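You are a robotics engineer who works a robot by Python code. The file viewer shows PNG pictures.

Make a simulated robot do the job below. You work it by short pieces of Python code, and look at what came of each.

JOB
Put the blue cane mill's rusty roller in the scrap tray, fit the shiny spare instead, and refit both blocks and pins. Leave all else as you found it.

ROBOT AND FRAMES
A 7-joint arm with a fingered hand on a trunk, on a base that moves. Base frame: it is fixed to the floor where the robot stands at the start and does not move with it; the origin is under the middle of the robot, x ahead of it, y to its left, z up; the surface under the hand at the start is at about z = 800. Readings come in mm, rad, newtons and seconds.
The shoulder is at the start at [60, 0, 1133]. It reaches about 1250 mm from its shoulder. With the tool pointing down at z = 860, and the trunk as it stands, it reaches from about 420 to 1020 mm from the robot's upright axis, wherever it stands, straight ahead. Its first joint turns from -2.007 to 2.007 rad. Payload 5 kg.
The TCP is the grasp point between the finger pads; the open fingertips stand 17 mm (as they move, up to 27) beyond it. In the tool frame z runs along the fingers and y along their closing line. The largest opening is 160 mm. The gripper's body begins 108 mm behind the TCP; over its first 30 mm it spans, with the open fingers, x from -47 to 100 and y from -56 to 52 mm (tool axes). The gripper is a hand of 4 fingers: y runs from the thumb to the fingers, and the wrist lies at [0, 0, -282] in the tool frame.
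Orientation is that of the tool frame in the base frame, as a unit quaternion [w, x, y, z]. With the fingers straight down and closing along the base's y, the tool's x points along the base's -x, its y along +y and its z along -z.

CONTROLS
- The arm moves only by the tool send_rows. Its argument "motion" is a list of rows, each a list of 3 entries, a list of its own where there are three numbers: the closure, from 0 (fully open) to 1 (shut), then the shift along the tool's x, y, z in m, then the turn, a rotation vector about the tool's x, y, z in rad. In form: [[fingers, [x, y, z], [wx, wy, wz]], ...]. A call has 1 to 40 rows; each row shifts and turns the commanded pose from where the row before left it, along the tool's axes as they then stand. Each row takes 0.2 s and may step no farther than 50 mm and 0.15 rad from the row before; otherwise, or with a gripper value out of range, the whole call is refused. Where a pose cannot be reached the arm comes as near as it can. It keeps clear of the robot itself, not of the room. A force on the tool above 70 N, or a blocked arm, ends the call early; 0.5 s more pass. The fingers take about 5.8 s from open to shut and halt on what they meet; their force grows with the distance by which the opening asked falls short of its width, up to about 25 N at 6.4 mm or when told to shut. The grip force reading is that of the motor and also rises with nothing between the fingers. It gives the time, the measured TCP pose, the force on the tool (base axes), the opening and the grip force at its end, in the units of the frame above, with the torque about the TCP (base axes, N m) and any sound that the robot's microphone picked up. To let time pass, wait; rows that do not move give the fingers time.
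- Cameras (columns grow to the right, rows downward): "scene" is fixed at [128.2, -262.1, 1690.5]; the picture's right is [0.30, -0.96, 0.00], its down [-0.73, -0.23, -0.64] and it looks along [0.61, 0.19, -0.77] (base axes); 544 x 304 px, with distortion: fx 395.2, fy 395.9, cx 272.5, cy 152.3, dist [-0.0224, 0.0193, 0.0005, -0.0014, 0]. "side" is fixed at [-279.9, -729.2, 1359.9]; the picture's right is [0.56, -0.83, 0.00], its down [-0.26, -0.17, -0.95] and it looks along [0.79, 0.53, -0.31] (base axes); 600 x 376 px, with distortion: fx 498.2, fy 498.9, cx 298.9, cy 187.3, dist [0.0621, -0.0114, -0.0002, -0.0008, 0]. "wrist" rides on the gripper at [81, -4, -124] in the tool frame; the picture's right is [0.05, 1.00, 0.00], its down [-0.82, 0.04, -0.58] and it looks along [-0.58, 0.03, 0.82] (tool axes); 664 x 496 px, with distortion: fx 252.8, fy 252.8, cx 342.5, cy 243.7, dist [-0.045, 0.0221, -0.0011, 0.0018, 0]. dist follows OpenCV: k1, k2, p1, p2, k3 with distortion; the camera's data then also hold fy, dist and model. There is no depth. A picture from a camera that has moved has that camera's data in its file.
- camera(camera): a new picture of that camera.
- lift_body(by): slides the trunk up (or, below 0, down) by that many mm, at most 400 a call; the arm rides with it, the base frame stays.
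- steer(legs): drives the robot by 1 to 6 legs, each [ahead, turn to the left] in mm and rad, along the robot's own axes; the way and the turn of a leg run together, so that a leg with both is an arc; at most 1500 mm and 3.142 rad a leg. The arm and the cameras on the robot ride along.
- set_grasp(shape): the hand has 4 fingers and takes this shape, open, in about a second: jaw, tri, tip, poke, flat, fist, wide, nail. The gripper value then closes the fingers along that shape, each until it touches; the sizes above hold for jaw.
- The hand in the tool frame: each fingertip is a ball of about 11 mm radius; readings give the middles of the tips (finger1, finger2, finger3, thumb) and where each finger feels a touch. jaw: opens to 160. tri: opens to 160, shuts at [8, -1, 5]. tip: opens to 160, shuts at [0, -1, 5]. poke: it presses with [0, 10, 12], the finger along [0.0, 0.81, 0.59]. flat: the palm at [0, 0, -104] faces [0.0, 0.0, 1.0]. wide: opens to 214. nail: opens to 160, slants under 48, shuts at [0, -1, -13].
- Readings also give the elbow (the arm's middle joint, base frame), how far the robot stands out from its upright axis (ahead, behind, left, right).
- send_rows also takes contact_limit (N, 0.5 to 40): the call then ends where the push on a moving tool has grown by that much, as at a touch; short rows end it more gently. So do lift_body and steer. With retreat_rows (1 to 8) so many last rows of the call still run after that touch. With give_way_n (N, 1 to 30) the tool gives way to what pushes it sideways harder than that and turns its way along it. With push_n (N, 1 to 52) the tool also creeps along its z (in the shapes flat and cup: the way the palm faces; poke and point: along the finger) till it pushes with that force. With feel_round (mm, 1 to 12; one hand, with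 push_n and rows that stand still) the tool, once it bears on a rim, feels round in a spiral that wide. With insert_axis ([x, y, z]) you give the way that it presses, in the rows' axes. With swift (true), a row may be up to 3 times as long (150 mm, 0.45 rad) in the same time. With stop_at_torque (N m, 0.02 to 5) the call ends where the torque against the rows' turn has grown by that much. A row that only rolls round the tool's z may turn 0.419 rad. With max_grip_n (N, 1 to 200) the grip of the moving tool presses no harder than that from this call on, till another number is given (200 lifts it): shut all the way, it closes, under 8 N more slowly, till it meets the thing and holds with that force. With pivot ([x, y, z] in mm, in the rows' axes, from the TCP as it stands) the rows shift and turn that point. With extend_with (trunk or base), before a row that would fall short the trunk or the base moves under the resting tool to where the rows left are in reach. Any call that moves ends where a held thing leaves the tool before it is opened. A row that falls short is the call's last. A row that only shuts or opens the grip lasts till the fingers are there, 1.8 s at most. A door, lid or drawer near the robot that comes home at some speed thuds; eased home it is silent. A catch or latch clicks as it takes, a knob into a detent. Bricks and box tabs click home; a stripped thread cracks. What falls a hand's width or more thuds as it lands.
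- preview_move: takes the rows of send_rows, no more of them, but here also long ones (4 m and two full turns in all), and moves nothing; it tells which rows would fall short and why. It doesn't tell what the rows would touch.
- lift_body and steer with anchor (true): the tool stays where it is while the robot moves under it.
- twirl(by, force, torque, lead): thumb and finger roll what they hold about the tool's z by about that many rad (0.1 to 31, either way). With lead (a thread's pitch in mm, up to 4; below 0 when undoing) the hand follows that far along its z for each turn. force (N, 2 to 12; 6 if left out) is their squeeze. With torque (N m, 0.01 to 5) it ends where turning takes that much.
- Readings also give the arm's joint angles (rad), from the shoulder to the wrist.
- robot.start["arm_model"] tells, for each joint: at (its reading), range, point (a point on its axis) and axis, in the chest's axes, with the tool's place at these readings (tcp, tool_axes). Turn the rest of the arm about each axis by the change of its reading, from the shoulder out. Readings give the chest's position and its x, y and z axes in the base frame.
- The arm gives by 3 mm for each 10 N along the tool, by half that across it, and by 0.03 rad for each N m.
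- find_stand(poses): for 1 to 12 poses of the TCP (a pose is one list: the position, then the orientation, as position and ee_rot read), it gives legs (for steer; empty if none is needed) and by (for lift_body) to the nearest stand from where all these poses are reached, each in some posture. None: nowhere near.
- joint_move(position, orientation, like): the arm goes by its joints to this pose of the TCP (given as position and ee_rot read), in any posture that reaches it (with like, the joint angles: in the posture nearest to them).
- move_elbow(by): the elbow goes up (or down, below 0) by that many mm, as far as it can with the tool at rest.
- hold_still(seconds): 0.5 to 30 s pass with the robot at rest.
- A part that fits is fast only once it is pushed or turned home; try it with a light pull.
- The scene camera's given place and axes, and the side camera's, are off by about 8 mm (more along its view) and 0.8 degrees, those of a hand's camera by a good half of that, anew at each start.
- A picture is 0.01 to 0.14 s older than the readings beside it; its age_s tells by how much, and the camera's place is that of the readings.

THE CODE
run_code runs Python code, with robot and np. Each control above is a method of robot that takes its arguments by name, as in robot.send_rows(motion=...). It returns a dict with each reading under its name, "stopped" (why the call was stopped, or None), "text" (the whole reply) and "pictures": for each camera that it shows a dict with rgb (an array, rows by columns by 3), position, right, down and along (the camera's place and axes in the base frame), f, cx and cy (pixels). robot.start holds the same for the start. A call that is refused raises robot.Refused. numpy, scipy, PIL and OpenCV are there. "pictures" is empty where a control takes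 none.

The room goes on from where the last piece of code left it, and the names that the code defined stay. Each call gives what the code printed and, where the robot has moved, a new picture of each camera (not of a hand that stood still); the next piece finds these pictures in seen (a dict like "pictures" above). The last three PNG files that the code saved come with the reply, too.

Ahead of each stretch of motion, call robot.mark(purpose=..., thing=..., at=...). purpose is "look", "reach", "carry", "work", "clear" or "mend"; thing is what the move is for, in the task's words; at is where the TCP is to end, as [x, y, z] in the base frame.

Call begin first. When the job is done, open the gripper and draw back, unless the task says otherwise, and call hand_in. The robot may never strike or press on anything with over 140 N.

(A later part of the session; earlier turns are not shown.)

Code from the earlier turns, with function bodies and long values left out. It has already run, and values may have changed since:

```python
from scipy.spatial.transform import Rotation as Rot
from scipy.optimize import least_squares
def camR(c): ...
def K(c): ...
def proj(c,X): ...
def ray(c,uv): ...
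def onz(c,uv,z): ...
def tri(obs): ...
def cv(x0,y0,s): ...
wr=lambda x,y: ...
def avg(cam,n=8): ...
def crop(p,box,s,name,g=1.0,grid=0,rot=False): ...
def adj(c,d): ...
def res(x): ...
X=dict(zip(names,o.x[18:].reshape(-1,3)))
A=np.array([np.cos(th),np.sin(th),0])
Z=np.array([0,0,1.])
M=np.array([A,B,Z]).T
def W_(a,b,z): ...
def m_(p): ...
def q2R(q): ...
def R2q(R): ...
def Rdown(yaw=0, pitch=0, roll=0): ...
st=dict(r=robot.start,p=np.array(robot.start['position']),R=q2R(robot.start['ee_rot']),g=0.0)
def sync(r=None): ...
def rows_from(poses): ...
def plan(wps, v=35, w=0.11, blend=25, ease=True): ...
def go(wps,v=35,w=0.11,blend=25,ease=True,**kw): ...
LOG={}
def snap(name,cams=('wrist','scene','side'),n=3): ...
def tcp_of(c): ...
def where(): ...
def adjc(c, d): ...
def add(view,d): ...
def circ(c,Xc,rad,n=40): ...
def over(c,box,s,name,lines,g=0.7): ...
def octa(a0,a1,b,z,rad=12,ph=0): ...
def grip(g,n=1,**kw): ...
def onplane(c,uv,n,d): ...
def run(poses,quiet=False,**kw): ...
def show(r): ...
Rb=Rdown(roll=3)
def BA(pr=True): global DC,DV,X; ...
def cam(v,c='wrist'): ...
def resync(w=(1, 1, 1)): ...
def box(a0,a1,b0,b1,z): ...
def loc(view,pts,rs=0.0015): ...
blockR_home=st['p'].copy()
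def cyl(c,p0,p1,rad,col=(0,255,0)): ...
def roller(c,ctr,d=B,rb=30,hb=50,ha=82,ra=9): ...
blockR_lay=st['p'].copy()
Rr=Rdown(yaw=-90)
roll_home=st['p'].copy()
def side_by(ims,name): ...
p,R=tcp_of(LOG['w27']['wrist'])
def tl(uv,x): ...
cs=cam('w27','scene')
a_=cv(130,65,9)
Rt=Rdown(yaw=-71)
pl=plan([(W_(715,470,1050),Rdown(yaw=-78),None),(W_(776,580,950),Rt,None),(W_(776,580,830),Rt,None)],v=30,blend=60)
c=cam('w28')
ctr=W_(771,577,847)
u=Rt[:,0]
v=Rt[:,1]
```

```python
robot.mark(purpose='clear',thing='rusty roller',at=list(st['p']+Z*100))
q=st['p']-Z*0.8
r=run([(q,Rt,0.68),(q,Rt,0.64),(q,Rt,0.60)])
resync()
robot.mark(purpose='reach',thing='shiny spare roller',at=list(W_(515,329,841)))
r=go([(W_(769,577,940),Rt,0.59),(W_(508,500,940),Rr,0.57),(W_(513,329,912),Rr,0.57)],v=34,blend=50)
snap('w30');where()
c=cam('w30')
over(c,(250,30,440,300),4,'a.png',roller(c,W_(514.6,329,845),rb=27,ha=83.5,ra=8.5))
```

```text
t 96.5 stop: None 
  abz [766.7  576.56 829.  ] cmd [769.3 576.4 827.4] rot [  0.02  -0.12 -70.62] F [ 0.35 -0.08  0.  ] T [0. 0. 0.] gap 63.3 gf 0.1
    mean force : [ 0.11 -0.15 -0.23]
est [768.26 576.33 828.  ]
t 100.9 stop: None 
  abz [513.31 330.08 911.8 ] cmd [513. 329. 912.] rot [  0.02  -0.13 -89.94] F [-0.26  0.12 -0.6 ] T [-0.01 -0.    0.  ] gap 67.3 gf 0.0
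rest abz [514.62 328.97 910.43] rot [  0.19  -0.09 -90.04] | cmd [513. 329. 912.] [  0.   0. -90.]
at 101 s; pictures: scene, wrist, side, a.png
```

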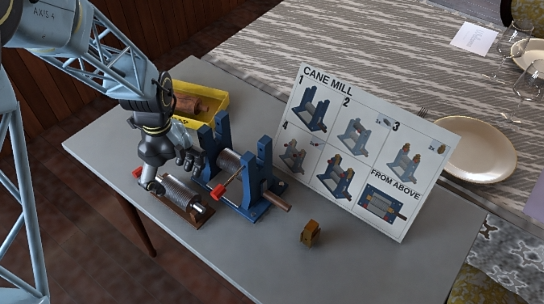

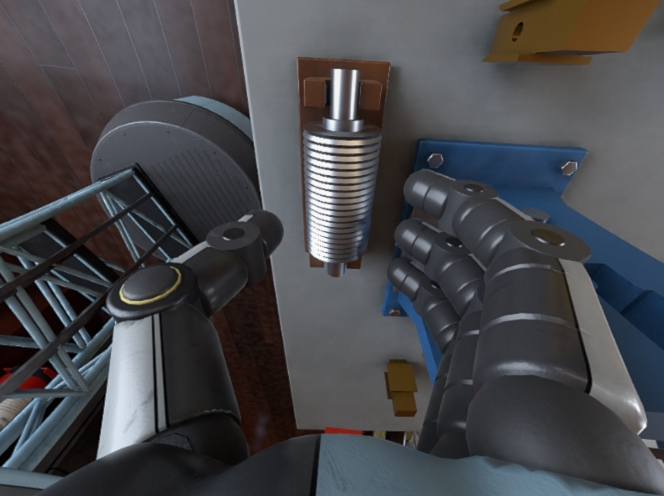

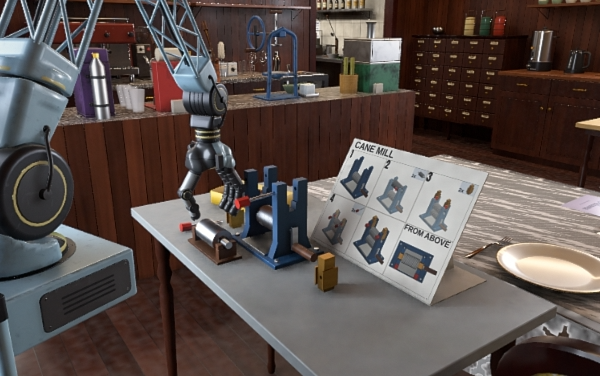

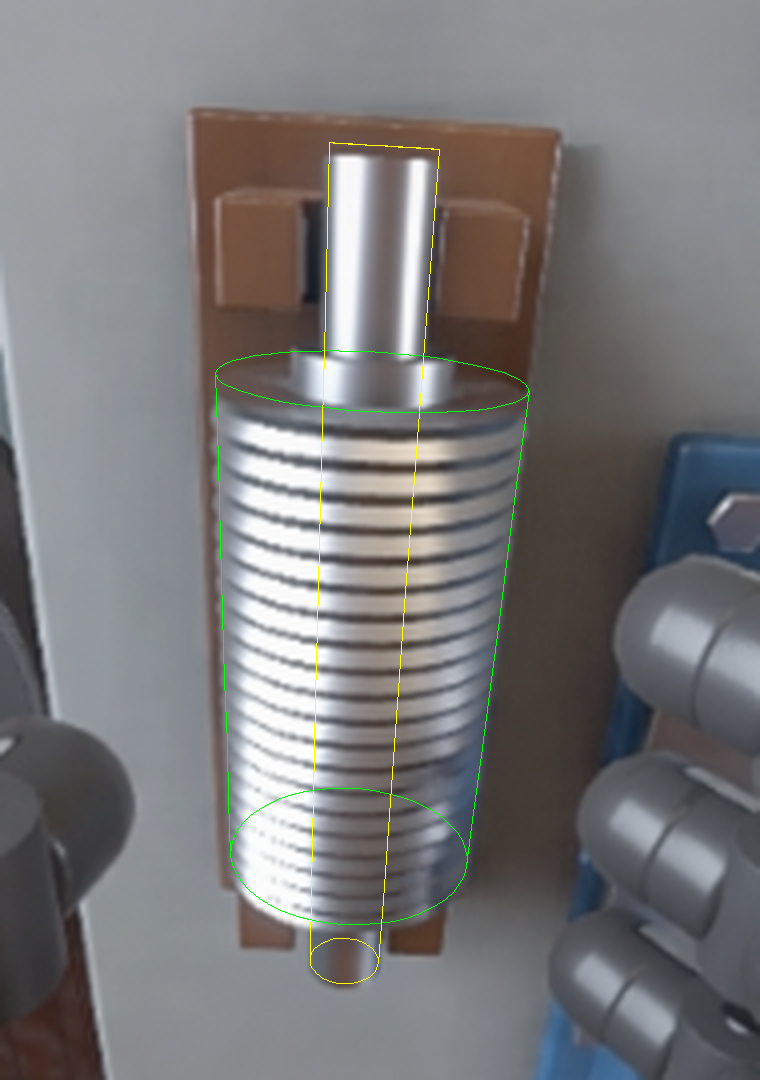

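```python
r=go([(W_(514.3,327.7,841.5),Rr,0.59)],v=14)
r=grip(1.0,3)
snap('w31',('wrist',));where()
i1=crop(LOG['w26']['wrist'],(260,40,430,360),3,'b.png',0.7);i2=crop(LOG['w31']['wrist'],(260,40,430,360),3,'b.png',0.7)
side_by([i1,i2],'b.png')
```

```text
t 103.0 stop: None 
  abz [514.95 328.03 841.5 ] cmd [514.3 327.7 841.5] rot [  0.02  -0.13 -89.94] F [ 0.67 -0.07 -0.4 ] T [ 0.05 -0.01  0.02] gap 66.2 gf 0.1
t 104.5 stop: None 
  abz [514.52 327.76 840.9 ] cmd [514.3 327.7 841.5] rot [  0.02  -0.13 -89.94] F [-0.2   0.24 -0.6 ] T [-0.03 -0.01 -0.01] gap 49.2 gf 25.3
    mean force : [-0.01  0.11 -0.15]
    touch : [[29.6, 26.4, 4.0], [-0.1, 25.8, 4.5], [-29.5, 25.6, 3.9], [0.2, -29.3, 0.9]]
[[29.3, 34.4, 5.9], [0.2, 34.0, 6.1], [-30.1, 34.6, 6.2], [-0.1, -37.8, 4.0]]
rest abz [515.06 326.47 840.28] rot [ -0.01  -0.18 -90.12] | cmd [514.3 327.7 841.5] [  0.   0. -90.]
at 105 s; pictures: scene, wrist, side, b.png
```

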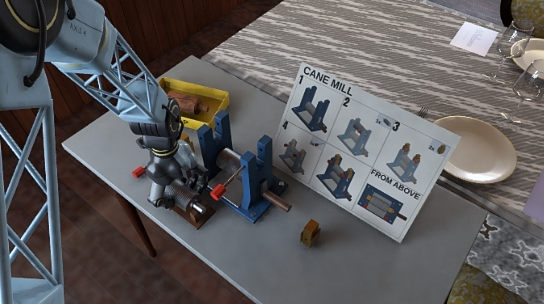

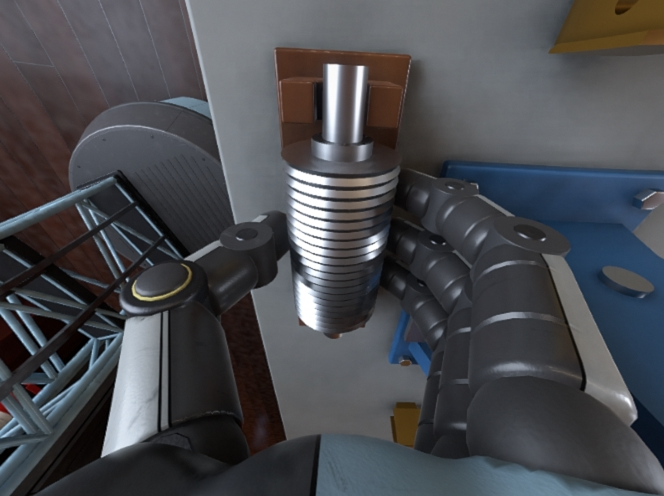

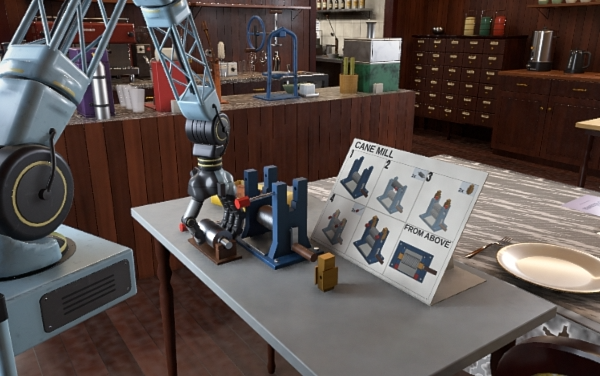

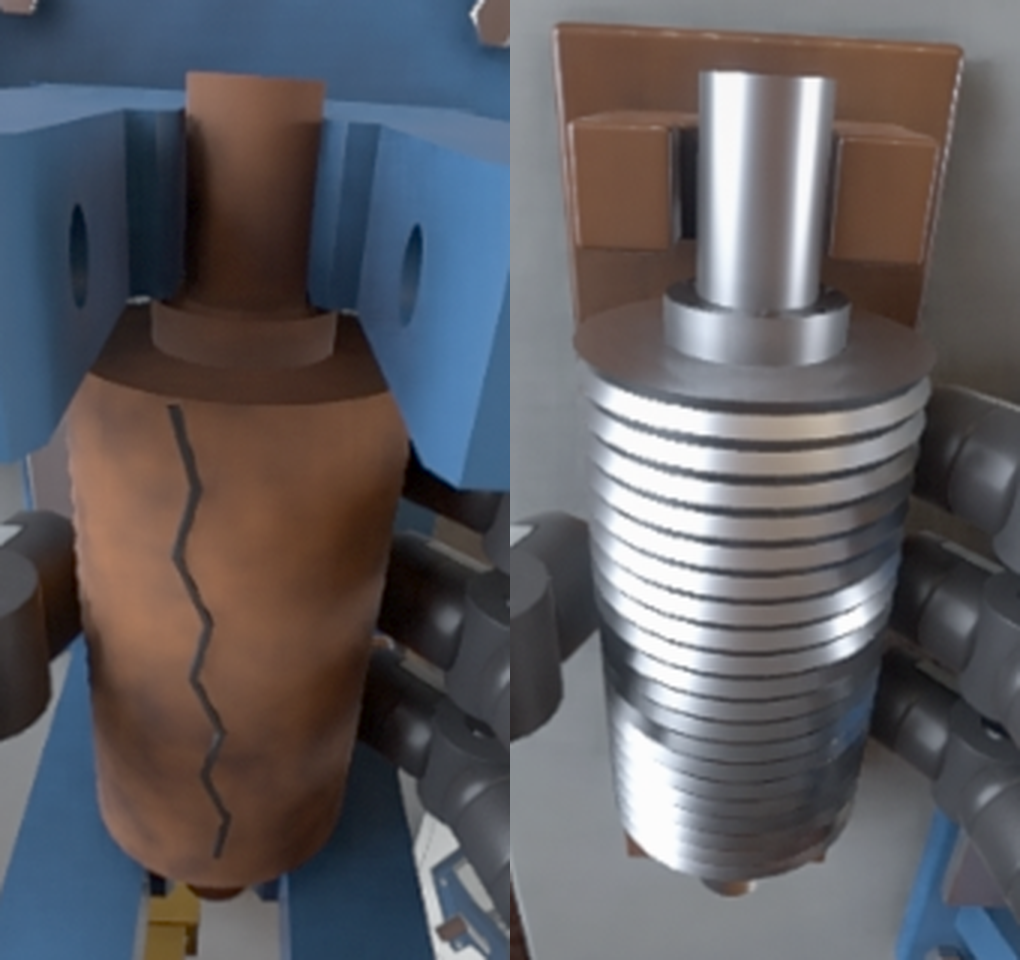

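```python
robot.mark(purpose='carry',thing='shiny spare roller',at=list(roll_home))
r=go([(W_(513,327.7,1058),Rr,None),(W_(655.8,250.8,1058),Rr,None),(W_(655.8,250.8,1025),Rr,None)],v=24,blend=45)
snap('w32');where()
i1=crop(LOG['w27']['wrist'],(250,20,440,350),3,'b.png',0.7);i2=crop(LOG['w32']['wrist'],(250,20,440,350),3,'b.png',0.7)
side_by([i1,i2],'b.png')
i1=crop(LOG['w21']['side'],(225,165,315,225),6,'c.png',0.7);i2=crop(LOG['w32']['side'],(225,165,315,225),6,'c.png',0.7)
side_by([i1,i2],'c.png')
```

```text
t 109.0 stop: None 
  abz [ 654.45  250.9  1026.8 ] cmd [ 655.8  250.8 1025. ] rot [ -0.1   -0.15 -89.94] F [ 0.11 -0.28 -8.2 ] T [ 0.   -0.04  0.04] gap 49.1 gf 24.8
    touch : [[30.6, 26.2, 4.2], [-0.2, 26.3, 3.6], [-30.5, 26.3, 3.6], [-1.1, -28.7, 1.4]]
rest abz [ 655.49  251.35 1025.13] rot [  0.02  -0.05 -90.09] | cmd [ 655.8  250.8 1025. ] [  0.   0. -90.]
at 109 s; pictures: scene, wrist, side, b.png, c.png
```

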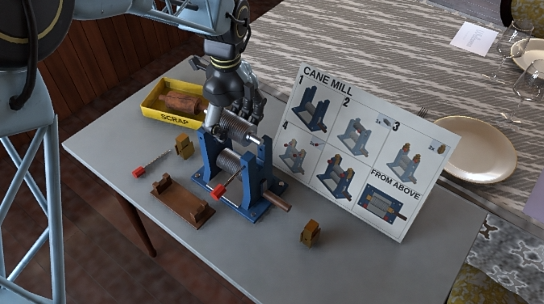

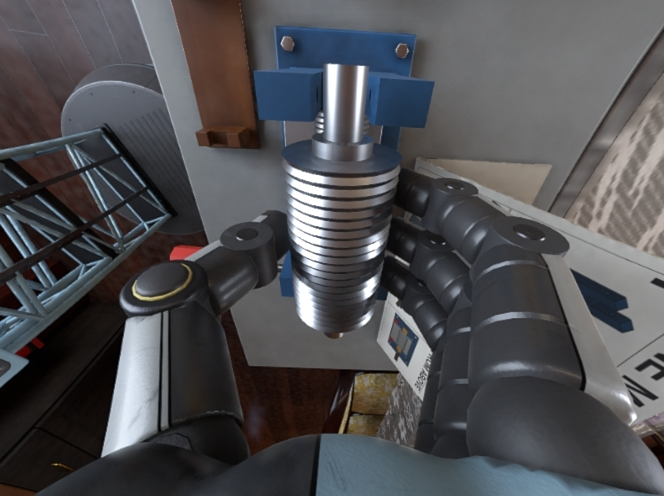

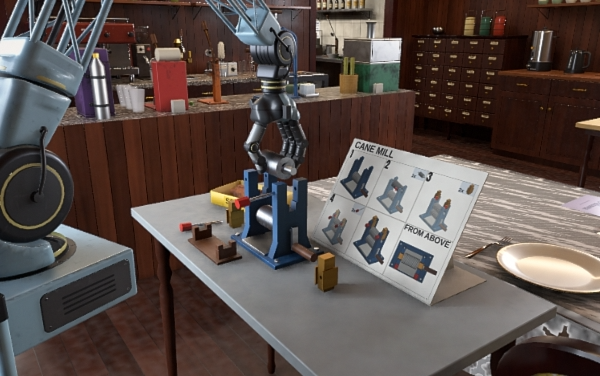

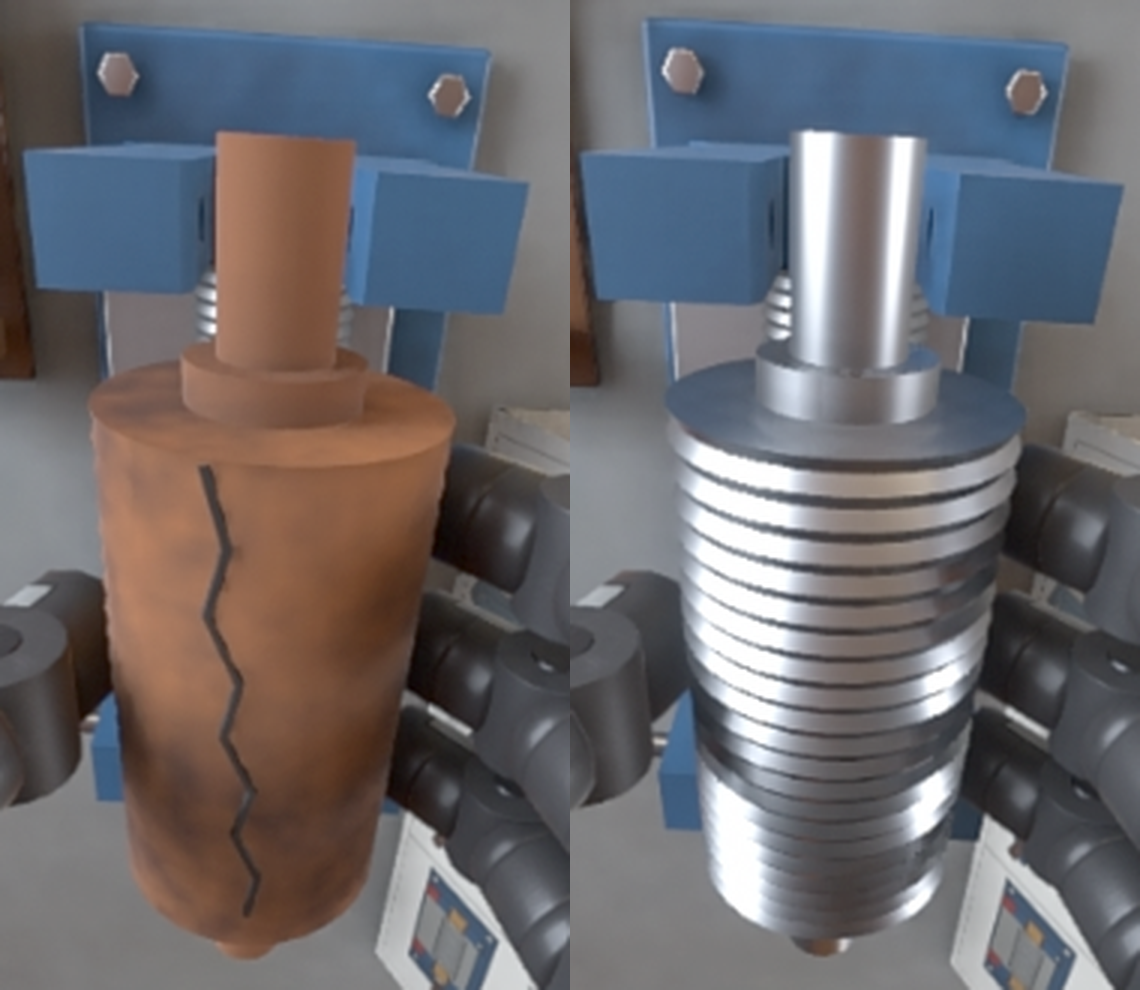

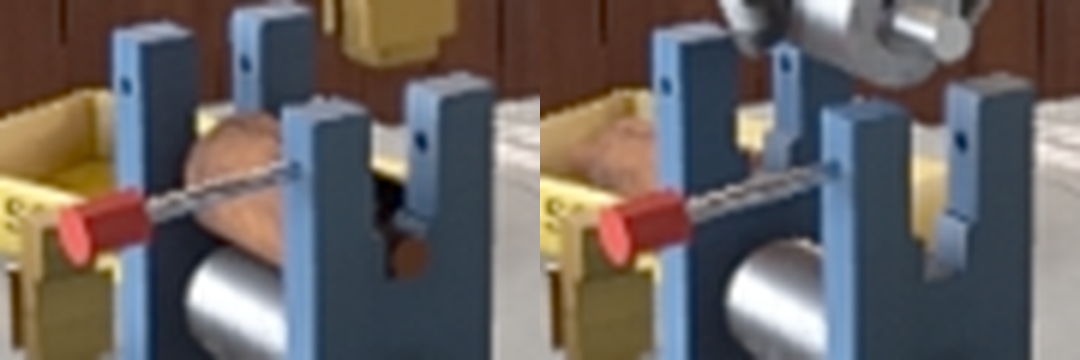

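```python
r=go([(W_(656.3,250.5,968),Rr,None)],v=10)
r=go([(W_(656.3,250.5,926),Rr,None)],v=3,ease=False,contact_limit=8)
snap('w33');where()
i1=crop(LOG['w26']['wrist'],(250,20,440,430),2.6,'b.png',0.7);i2=crop(LOG['w33']['wrist'],(250,20,440,430),2.6,'b.png',0.7)
side_by([i1,i2],'b.png')
i1=crop(LOG['w21']['side'],(225,165,315,225),6,'c.png',0.7);i2=crop(LOG['w33']['side'],(225,165,315,225),6,'c.png',0.7)
side_by([i1,i2],'c.png')
```

```text
t 110.9 stop: None 
  abz [656.96 252.18 966.5 ] cmd [656.3 250.5 968. ] rot [ -0.1   -0.15 -89.94] F [-0.15 -0.17 -8.8 ] T [0.01 0.   0.  ] gap 49.1 gf 24.8
    touch : [[30.1, 26.6, 3.4], [0.2, 25.8, 4.0], [-30.5, 27.0, 4.5], [0.1, -29.2, 1.4]]
t 114.1 stop: stopped in row 14: the force on the tool changed by as much as was asked; the commanded pose now lies on the row's line, as far along as the tool got 
  abz [654.63 251.83 932.4 ] cmd [656.3 250.5 932.4] rot [  0.     0.   -90.03] F [-3.48  0.7  -5.9 ] T [ 0.01 -0.05 -0.03] gap 48.4 gf 24.9
    touch : [[29.7, 25.1, 4.4], [0.1, 26.5, 3.4], [-29.8, 25.3, 3.5], [-0.7, -29.1, 1.9]]
rest abz [657.73 251.6  932.21] rot [  0.18  -0.07 -90.19] | cmd [656.3 250.5 932.4] [  0.   0. -90.]
at 114 s; pictures: scene, wrist, side, b.png, c.png
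```

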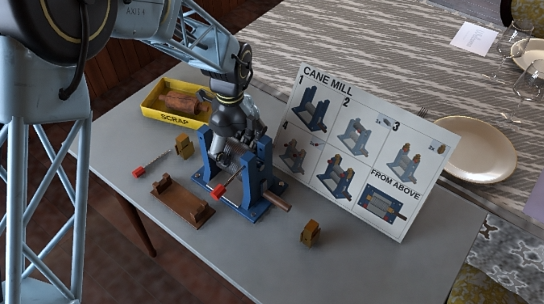

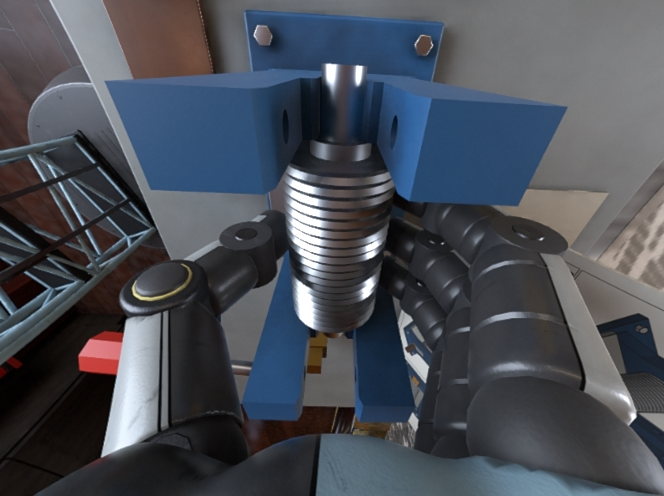

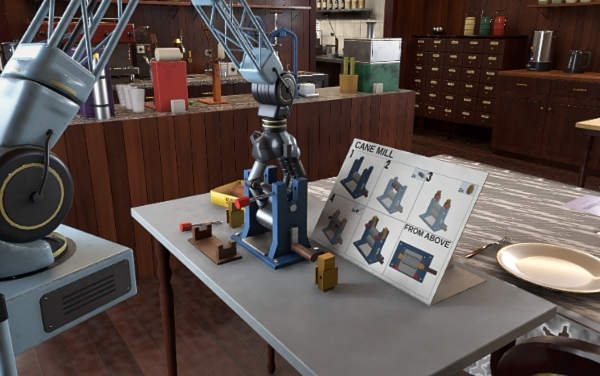

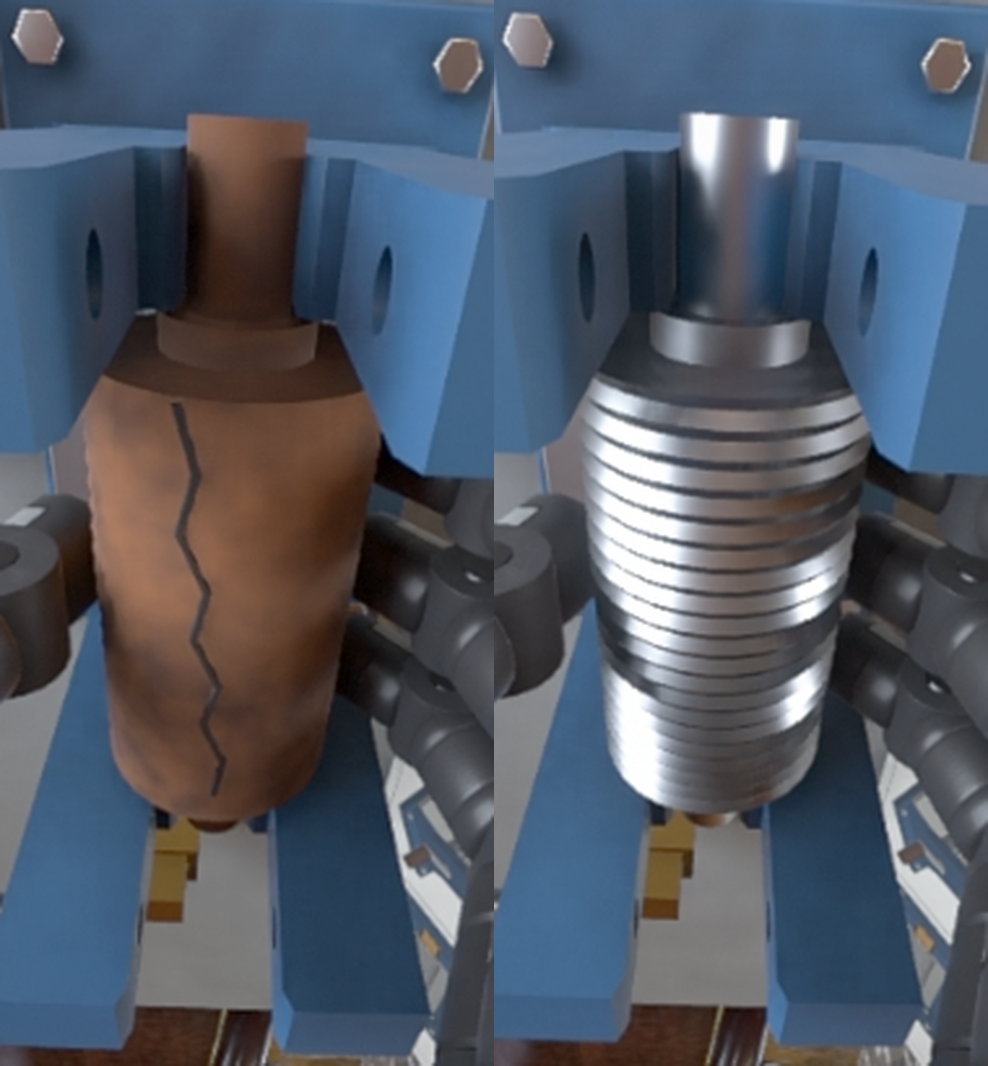

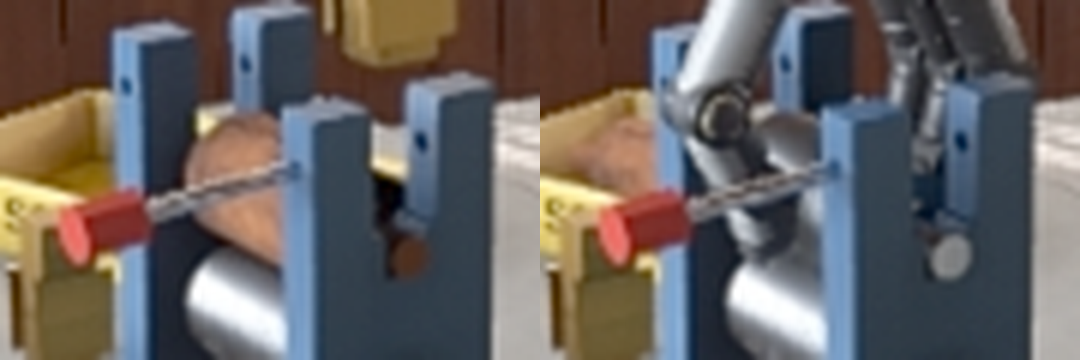

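```python
q=st['p']-Z*1.5-A*0.8
r=run([(q,Rr,1.0)]*3)
robot.mark(purpose='clear',thing='shiny spare roller',at=list(W_(655,251,1045)))
r=run([(q,Rr,0.66),(q,Rr,0.58)]+plan([(W_(655,251,1045),Rr,0.3)],v=22,ease=True)[0:0])
r=go([(W_(655,251,1045),Rr,0.3)],v=20)
r=robot.set_grasp(shape='tip');st.update(r=r,g=0)
snap('w34');where();resync()
robot.mark(purpose='reach',thing='right block',at=list(blockR_lay))
r=go([(W_(625,20,1055),Rdown(yaw=-12),0.4),(blockR_lay+Z*100,Rb,0.62),(blockR_lay+Z*34,Rb,0.72)],v=28,w=0.13,blend=60)
snap('w35');where()
i1=crop(LOG['w24']['wrist'],(260,50,440,300),3,'b.png',0.7);i2=crop(LOG['w34']['wrist'],(260,50,440,300),3,'b.png',0.7)
side_by([i1,i2],'a.png')
side_by([crop(LOG[v]['wrist'],(290,120,390,280),6,'b.png',0.6) for v in('w23','w35')],'b.png')
```

```text
t 114.8 stop: None 
  abz [654.63 251.83 932.2 ] cmd [655.5 250.5 930.9] rot [  0.02  -0.13 -90.03] F [-3.28  0.45 -2.8 ] T [ 0.03 -0.02 -0.04] gap 48.4 gf 25.1
    mean force : [-3.55  0.47 -3.31]
    touch : [[30.3, 24.7, 3.9], [-0.4, 25.8, 4.7], [-29.5, 26.8, 3.9], [0.2, -28.9, 1.9]]
t 116.6 stop: None 
  abz [654.58 252.24 932.2 ] cmd [655.5 250.5 930.9] rot [  0.02  -0.13 -89.94] F [-0.22  0.02 -0.5 ] T [-0.04  0.01 -0.02] gap 68.0 gf 0.1
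    mean force : [-0.58  0.02 -1.31]
t 118.8 stop: None 
  abz [ 655.02  250.26 1045.  ] cmd [ 655.  251. 1045.] rot [  0.02  -0.13 -89.94] F [ 0.68  1.87 -0.3 ] T [-0.   -0.02  0.  ] gap 107.0 gf 0.0
rest abz [ 657.72  252.1  1045.21] rot [  0.1  -0.2 -90.1] | cmd [ 655.  251. 1045.] [  0.   0. -90.]
est [ 655.9   251.15 1045.07]
t 124.0 stop: None 
  abz [627.47  -0.25 911.8 ] cmd [625.7  -0.7 908.2] rot [3.01 0.09 0.13] F [ 0.37  1.   -0.2 ] T [-0.01 -0.    0.03] gap 37.3 gf 0.1
rest abz [627.82   0.5  912.09] rot [3.01 0.14 0.05] | cmd [625.7  -0.7 908.2] [ 3. -0.  0.]
at 124 s; pictures: scene, wrist, side, a.png, b.png
```

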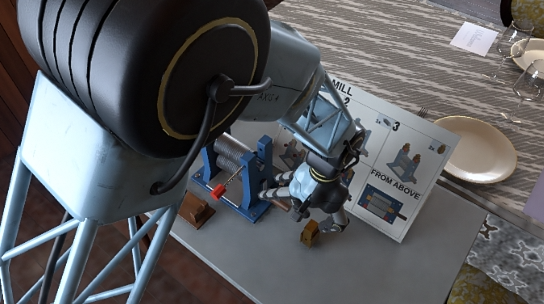

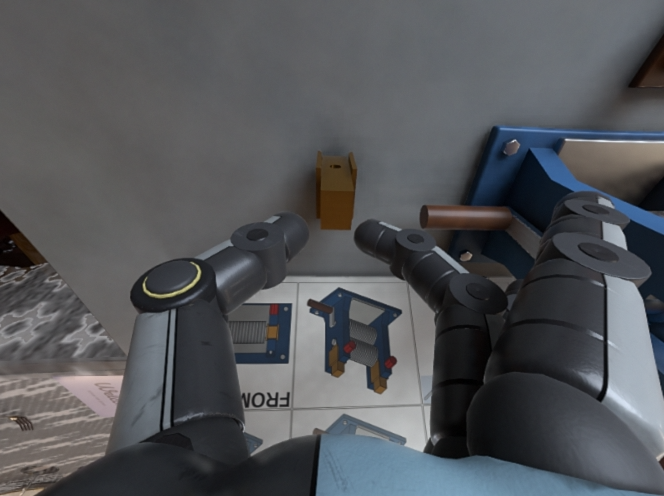

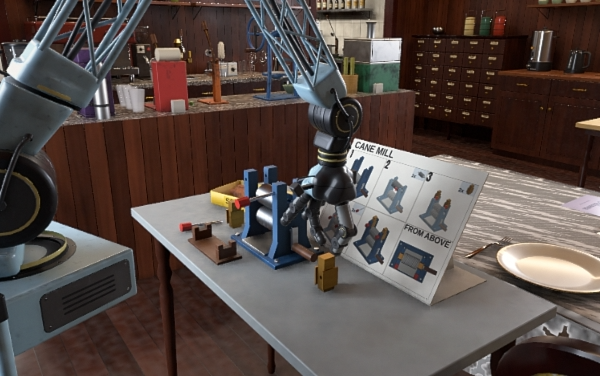

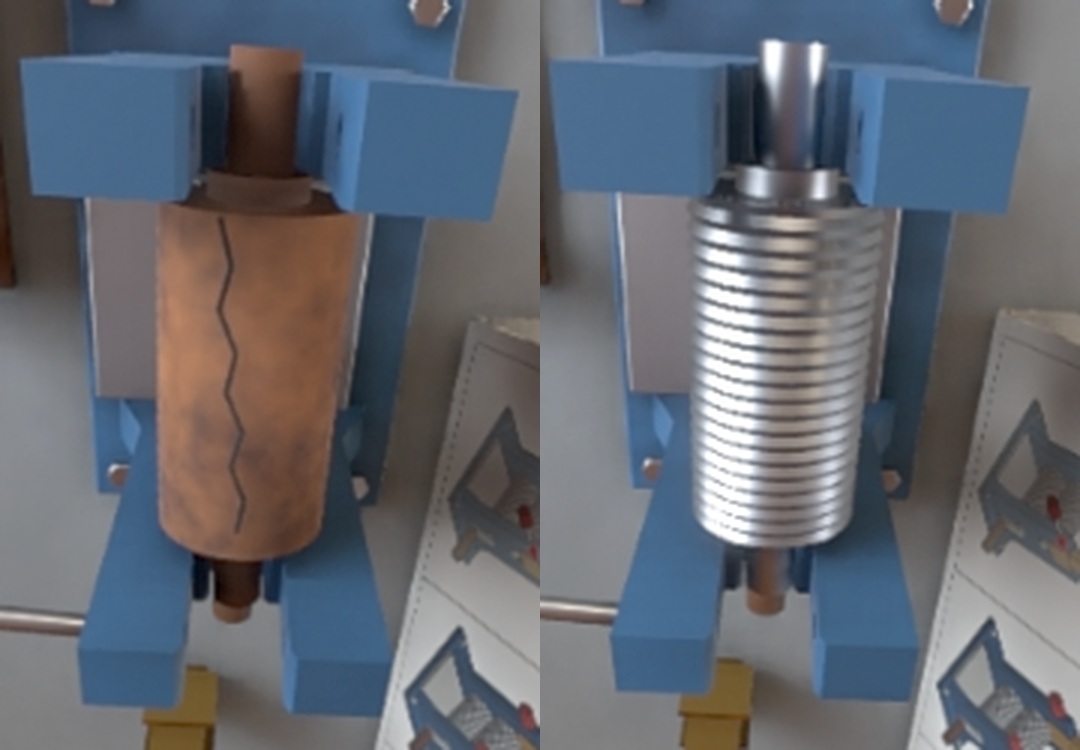

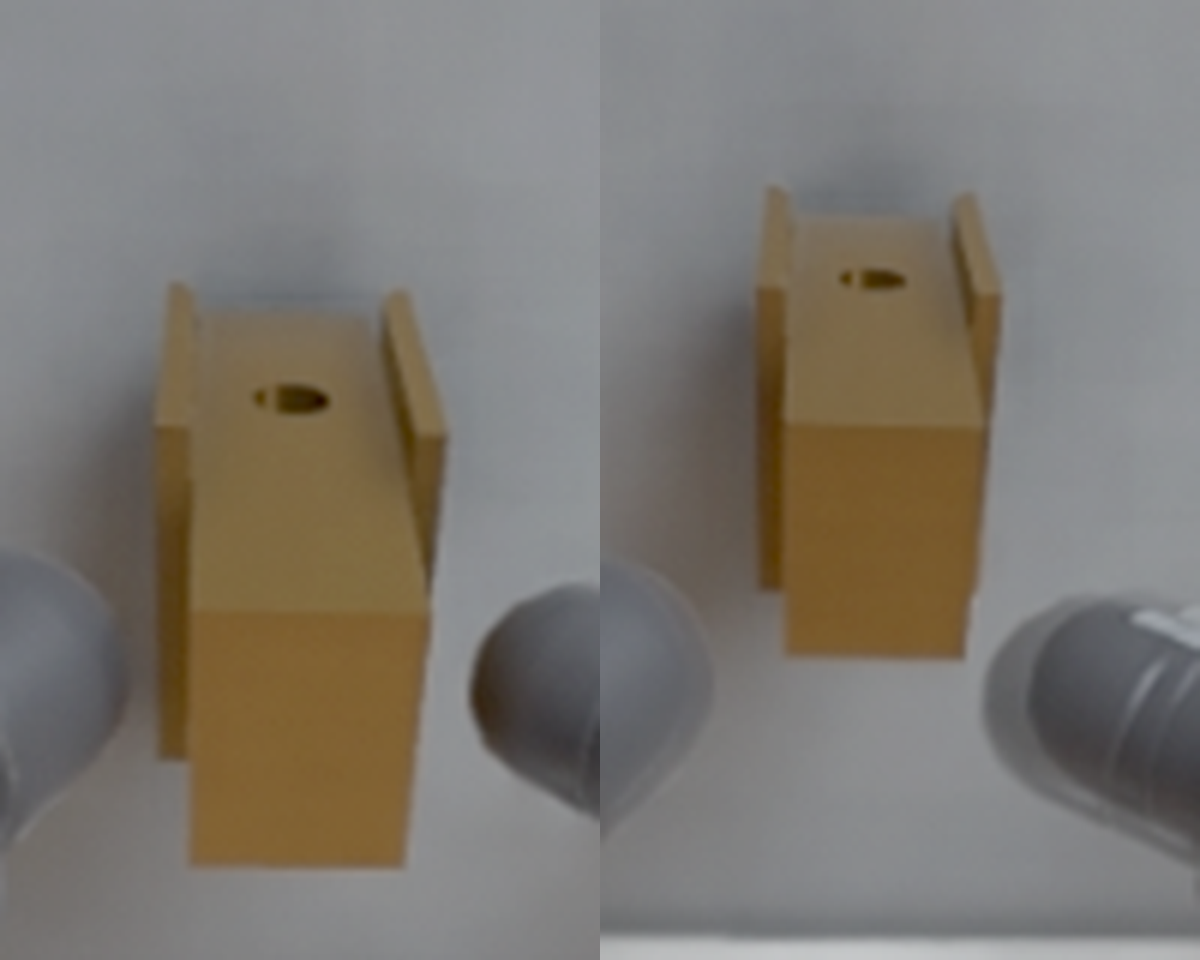

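```python
import time
def snap(name,cams=('wrist','scene','side'),n=3):
    time.sleep(0.3);robot.camera(camera='wrist')
    d={c:avg(c,n) for c in cams}; d['r']=st['r']; LOG[name]=d; return d
BLK=np.array([[-15,-10.8,0],[-15,10.8,0],[15,-10.8,0],[15,10.8,0],[-21.1,-14.8,-26.3],[-21.1,14.8,-26.3],[-15,0,-48.3]])
def relpose(view,model,uvs,rs=1e-3):
    # pose of a part (mill axes) relative to the TCP
    c=adjc(LOG[view]['wrist'],DC['wrist']);p,R=tcp_of(LOG[view]['wrist'])
    f=lambda x:np.r_[((proj(c,p+(x[:3]+Rot.from_rotvec(x[3:]).apply(model))@M.T)-uvs)/.3).ravel(),x[3:]/rs]
    o=least_squares(f,np.r_[0,0,-10,0,0,0.],x_scale=[1,1,1,.01,.01,.01]);print(view,'rel',o.x[:3],np.degrees(o.x[3:]),'rms',.3*np.sqrt(np.mean(o.fun[:-3]**2)));return o.x
b_=cv(290,120,6)
x0=relpose('w23',BLK,[b_(*u) for u in[(191,610),(432,613),(190,865),(406,869),(156,425),(447,433),(290,399)]],.1)
x1=relpose('w35',BLK,[b_(u[0]-600,u[1]) for u in[(786,424),(983,427),(785,657),(966,660),(758,287),(1001,294),(873,279)]],.1)
b_=cv(290,120,7)
x2=relpose('w21',BLK,[b_(*u) for u in[(218,708),(502,708),(219,1005),(473,1006),(174,491),(515,498),(331,459)]],.1)
x3=relpose('w11',BLK,[b_(*u) for u in[(213,692),(494,695),(214,992),(464,993),(171,480),(510,487),(331,451)]],.1)
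```

```text
w23 rel [0.92 0.47 6.33] [-0.04 -0.12  0.06] rms 0.17954783101400937
w35 rel [ -0.72  -0.61 -30.75] [0.34 0.14 0.31] rms 0.10395517979763144
w21 rel [0.41 0.24 6.28] [-0.63 -0.01  0.51] rms 0.23874742143375918
w11 rel [ 0.01 -0.28  4.9 ] [-0.08  0.12  0.13] rms 0.13354513715096208
at 124 s; pictures: none, as the robot has not moved
```

```python
st['p']=W_(627.2,-0.2,911.3)
r=go([(st['p']+W_(-0.9,-0.5,-36.5),Rb,0.80)],v=12)
r=grip(1.0,3,max_grip_n=16)
robot.mark(purpose='carry',thing='right block',at=list(blockR_home))
r=go([(W_(626,-1,1102),None,None),(W_(652.6,182.4,1102),None,None),(W_(652.6,182.4,1085),None,None)],v=26,blend=55)
snap('w36');where()
side_by([crop(LOG[v]['wrist'],(295,110,380,275),7,'b.png',0.6) for v in('w21','w36')],'b.png')
```

```text
t 125.7 stop: None 
  abz [626.02  -1.24 872.3 ] cmd [626.3  -0.7 874.8] rot [3.01 0.09 0.13] F [-0.54  0.01  0.9 ] T [-0.02  0.02  0.01] gap 32.9 gf 0.0
t 127.6 stop: None 
  abz [625.84  -1.31 872.  ] cmd [626.3  -0.7 874.8] rot [3.01 0.09 0.13] F [-0.41 -0.05  0.1 ] T [ 0.01 -0.02 -0.01] gap 19.9 gf 16.5
    mean force : [-0.07 -0.23  0.11]
    touch : [None, [-0.1, 10.1, 4.6], None, [-0.5, -12.1, 3.9]]
[[30.7, 103.8, -0.3], [-0.3, 18.3, 6.3], [-29.7, 104.0, -0.1], [0.8, -21.9, 3.1]]
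t 131.8 stop: None 
  abz [ 650.88  182.37 1081.5 ] cmd [ 652.6  182.4 1085. ] rot [2.88 0.18 0.02] F [ 0.41  0.05 -5.7 ] T [-0.03 -0.01  0.  ] gap 19.9 gf 16.2
    touch : [None, [0.0, 9.9, 4.7], None, [-0.4, -12.2, 3.4]]
rest abz [ 650.51  182.7  1080.99] rot [ 2.93  0.19 -0.11] | cmd [ 652.6  182.4 1085. ] [ 3. -0.  0.]
at 132 s; pictures: scene, wrist, side, b.png
```

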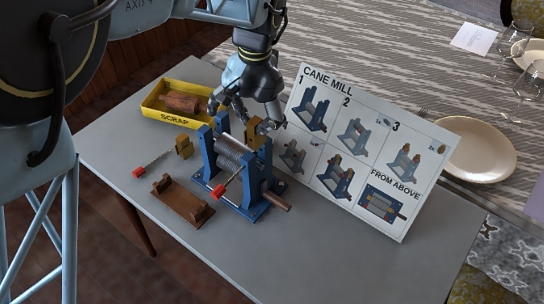

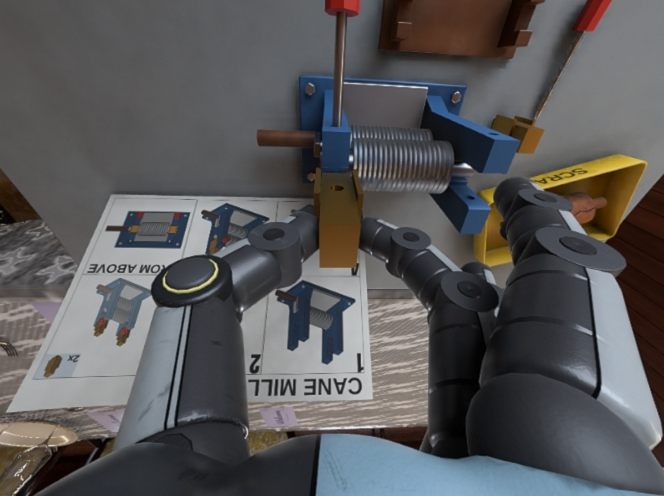

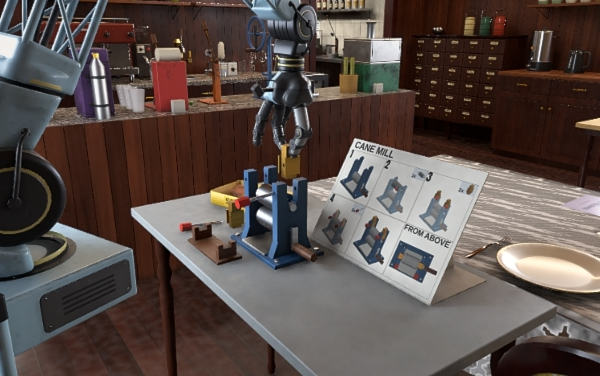

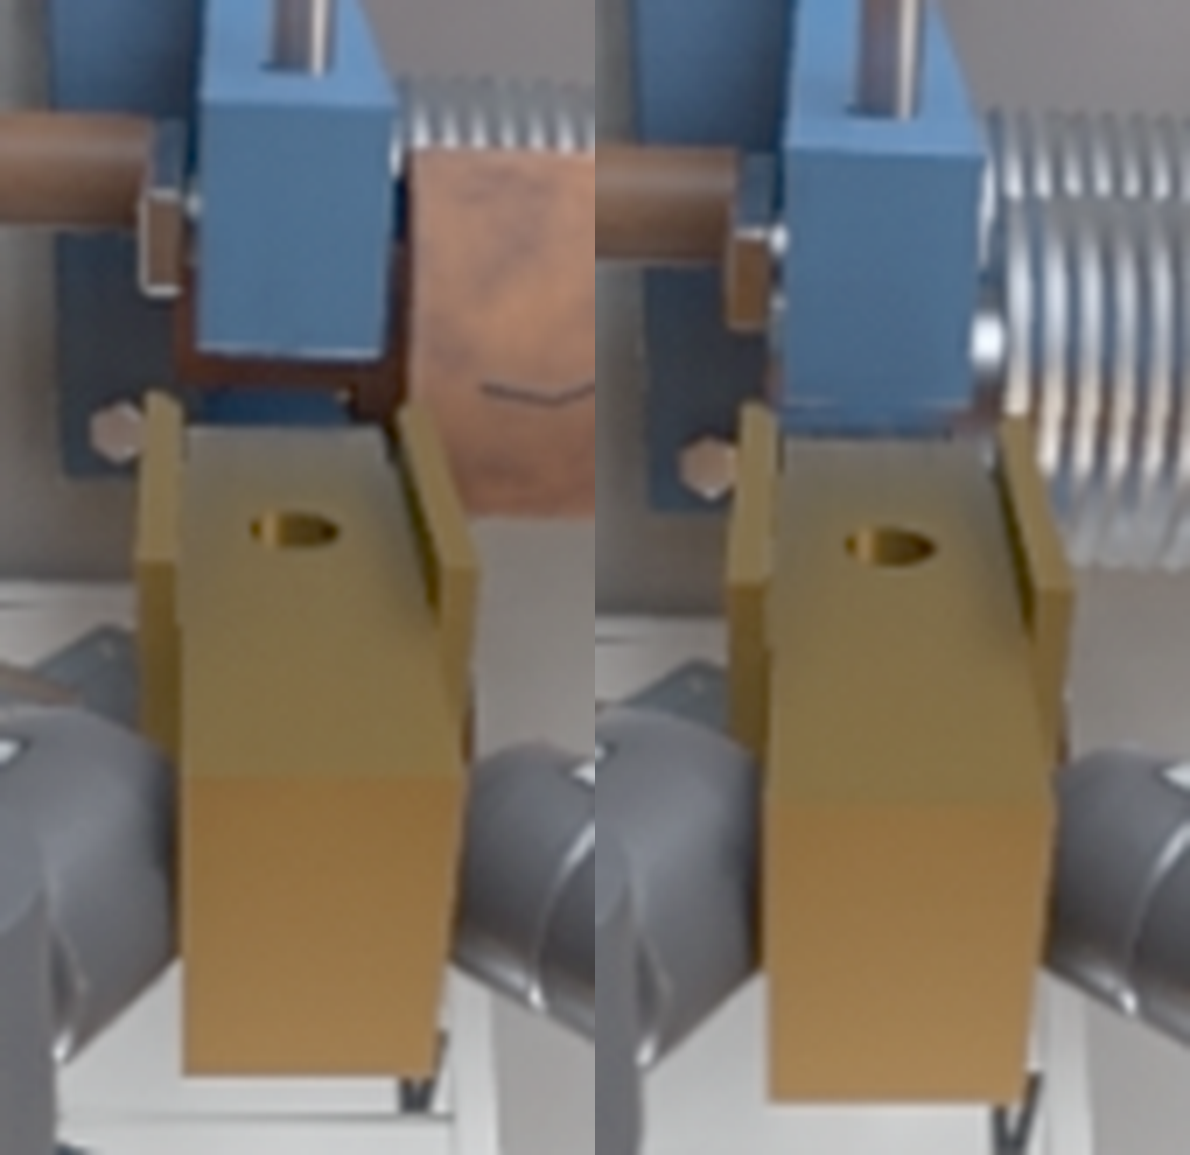

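```python
b_=cv(295,110,7)
xb=relpose('w36',BLK,[b_(u[0]-595,u[1]) for u in[(767,801),(1055,804),(769,1102),(1026,1105),(728,581),(1073,590),(890,546)]],.1)
MR=np.array([[608,171.1,1001.7],[608,192.7,1001.7],[634.5,171.1,1001.7],[634.5,192.7,1001.7],m_(X['boltBR'])])-[652.6,181.9,1028]
xm0=relpose('w21',MR,[b_(u[0],u[1]) for u in[(202,100),(395,107),(197,350),(381,355),(116,432)]],.001)
xm=relpose('w36',MR,[b_(u[0]-595,u[1]) for u in[(785,150),(986,157),(781,402),(972,408),(706,468)]],.001)
print('block-mill before',x2[:3]-xm0[:3],'now',xb[:3]-xm[:3])
crop(LOG['w36']['wrist'],(300,70,520,245),5,'a.png',0.6)
side_by([crop(LOG[v]['side'],(262,135,322,215),9,'b.png',0.7) for v in('w21','w36')],'b.png')
```

```text
w36 rel [ 0.97 -0.59  9.25] [0.18 0.1  0.21] rms 0.22683514021098933
w21 rel [ -1.46  -0.06 -57.03] [-0.01  0.06 -0.01] rms 0.39338408350874926
w36 rel [  1.27  -0.89 -47.58] [ 0.    0.05 -0.01] rms 0.2824892596013041
block-mill before [ 1.87  0.3  63.31] now [-0.3   0.3  56.82]
at 132 s; pictures: a.png, b.png
```

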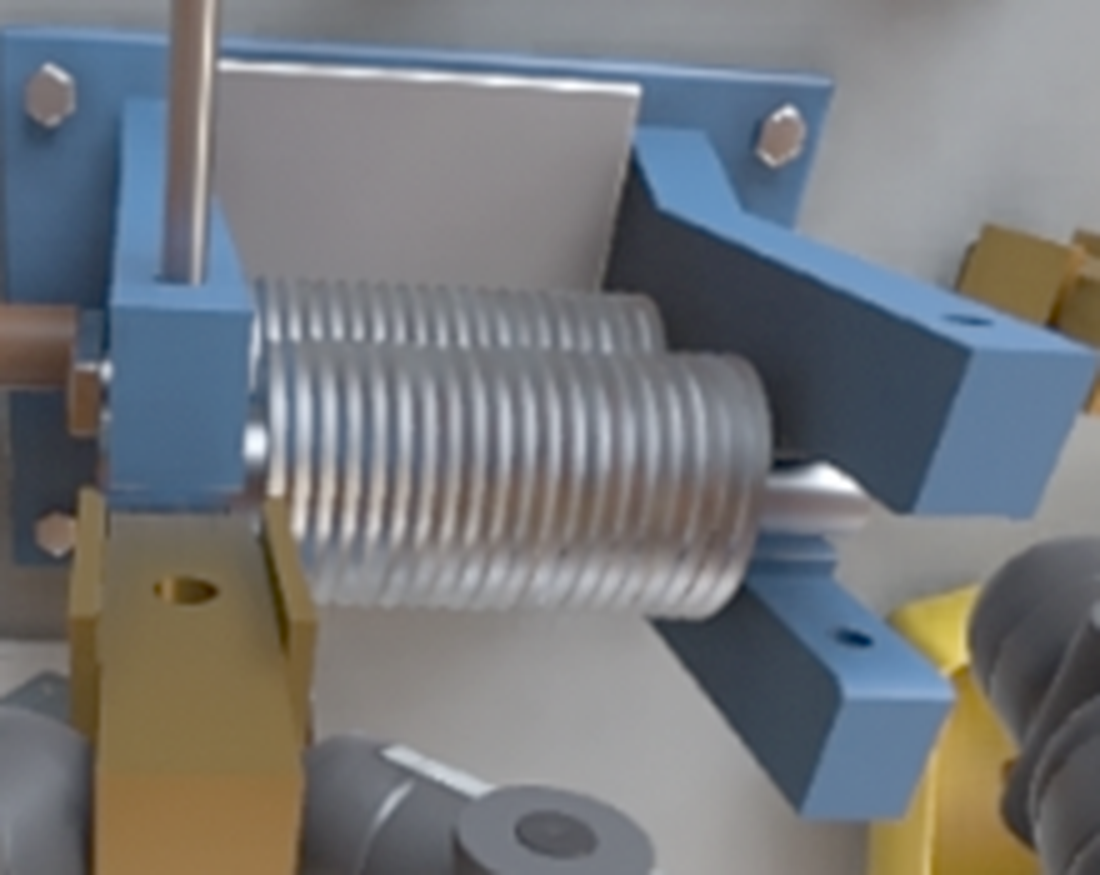

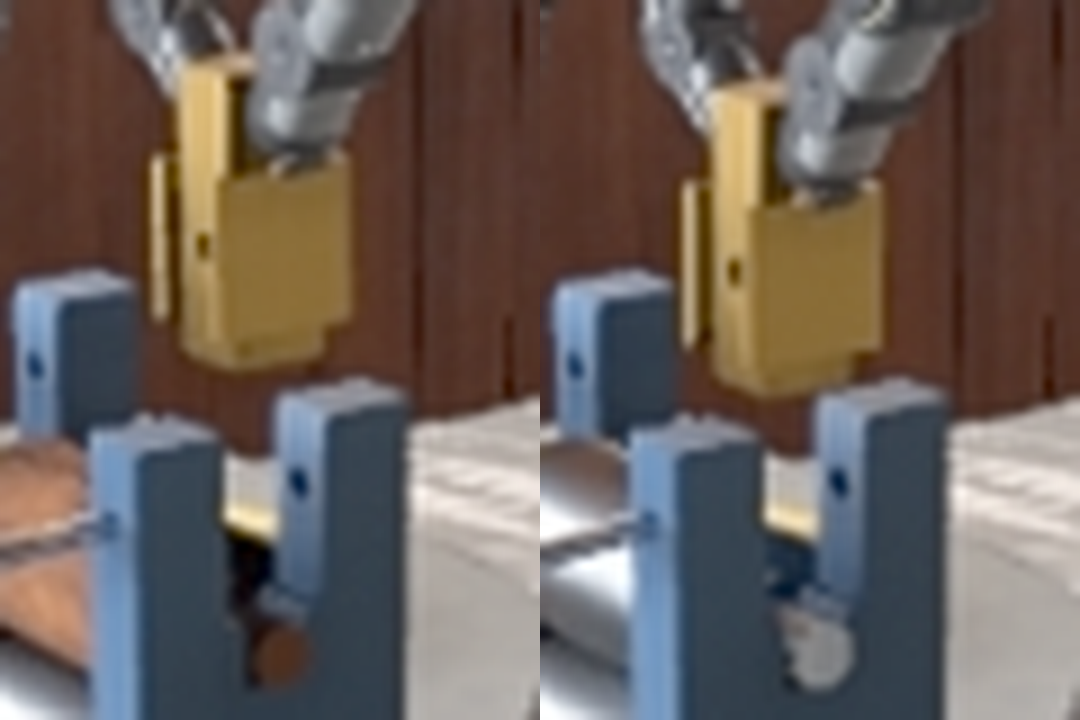

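```python
st['p']=W_(650.7,182.5,1081.6)
r=go([(W_(652.7,182.5,1075),None,None),(W_(652.7,182.5,1013),None,None)],v=3.5,blend=3,ease=False,contact_limit=7)
snap('w37');where()
side_by([crop(LOG[v]['wrist'],(295,130,380,290),7,'b.png',0.6) for v in('w20','w37')],'a.png')
side_by([crop(LOG[v]['side'],(262,150,322,230),9,'b.png',0.7) for v in('w19','w37')],'b.png')
```

```text
t 136.7 stop: stopped in row 20: the force on the tool changed by as much as was asked; the commanded pose now lies on the row's line, as far along as the tool got 
  abz [ 652.81  182.36 1017.4 ] cmd [ 652.7  182.5 1017.4] rot [2.9  0.07 0.02] F [ 0.13 -0.06 -1.6 ] T [-0.01 -0.    0.01] gap 20.0 gf 16.3
    touch : [None, [0.1, 9.6, 4.8], None, [0.0, -11.6, 4.6]]
rest abz [ 652.16  181.56 1017.9 ] rot [ 2.89  0.18 -0.  ] | cmd [ 652.7  182.5 1017.4] [ 3. -0.  0.]
at 137 s; pictures: scene, wrist, side, a.png, b.png
```

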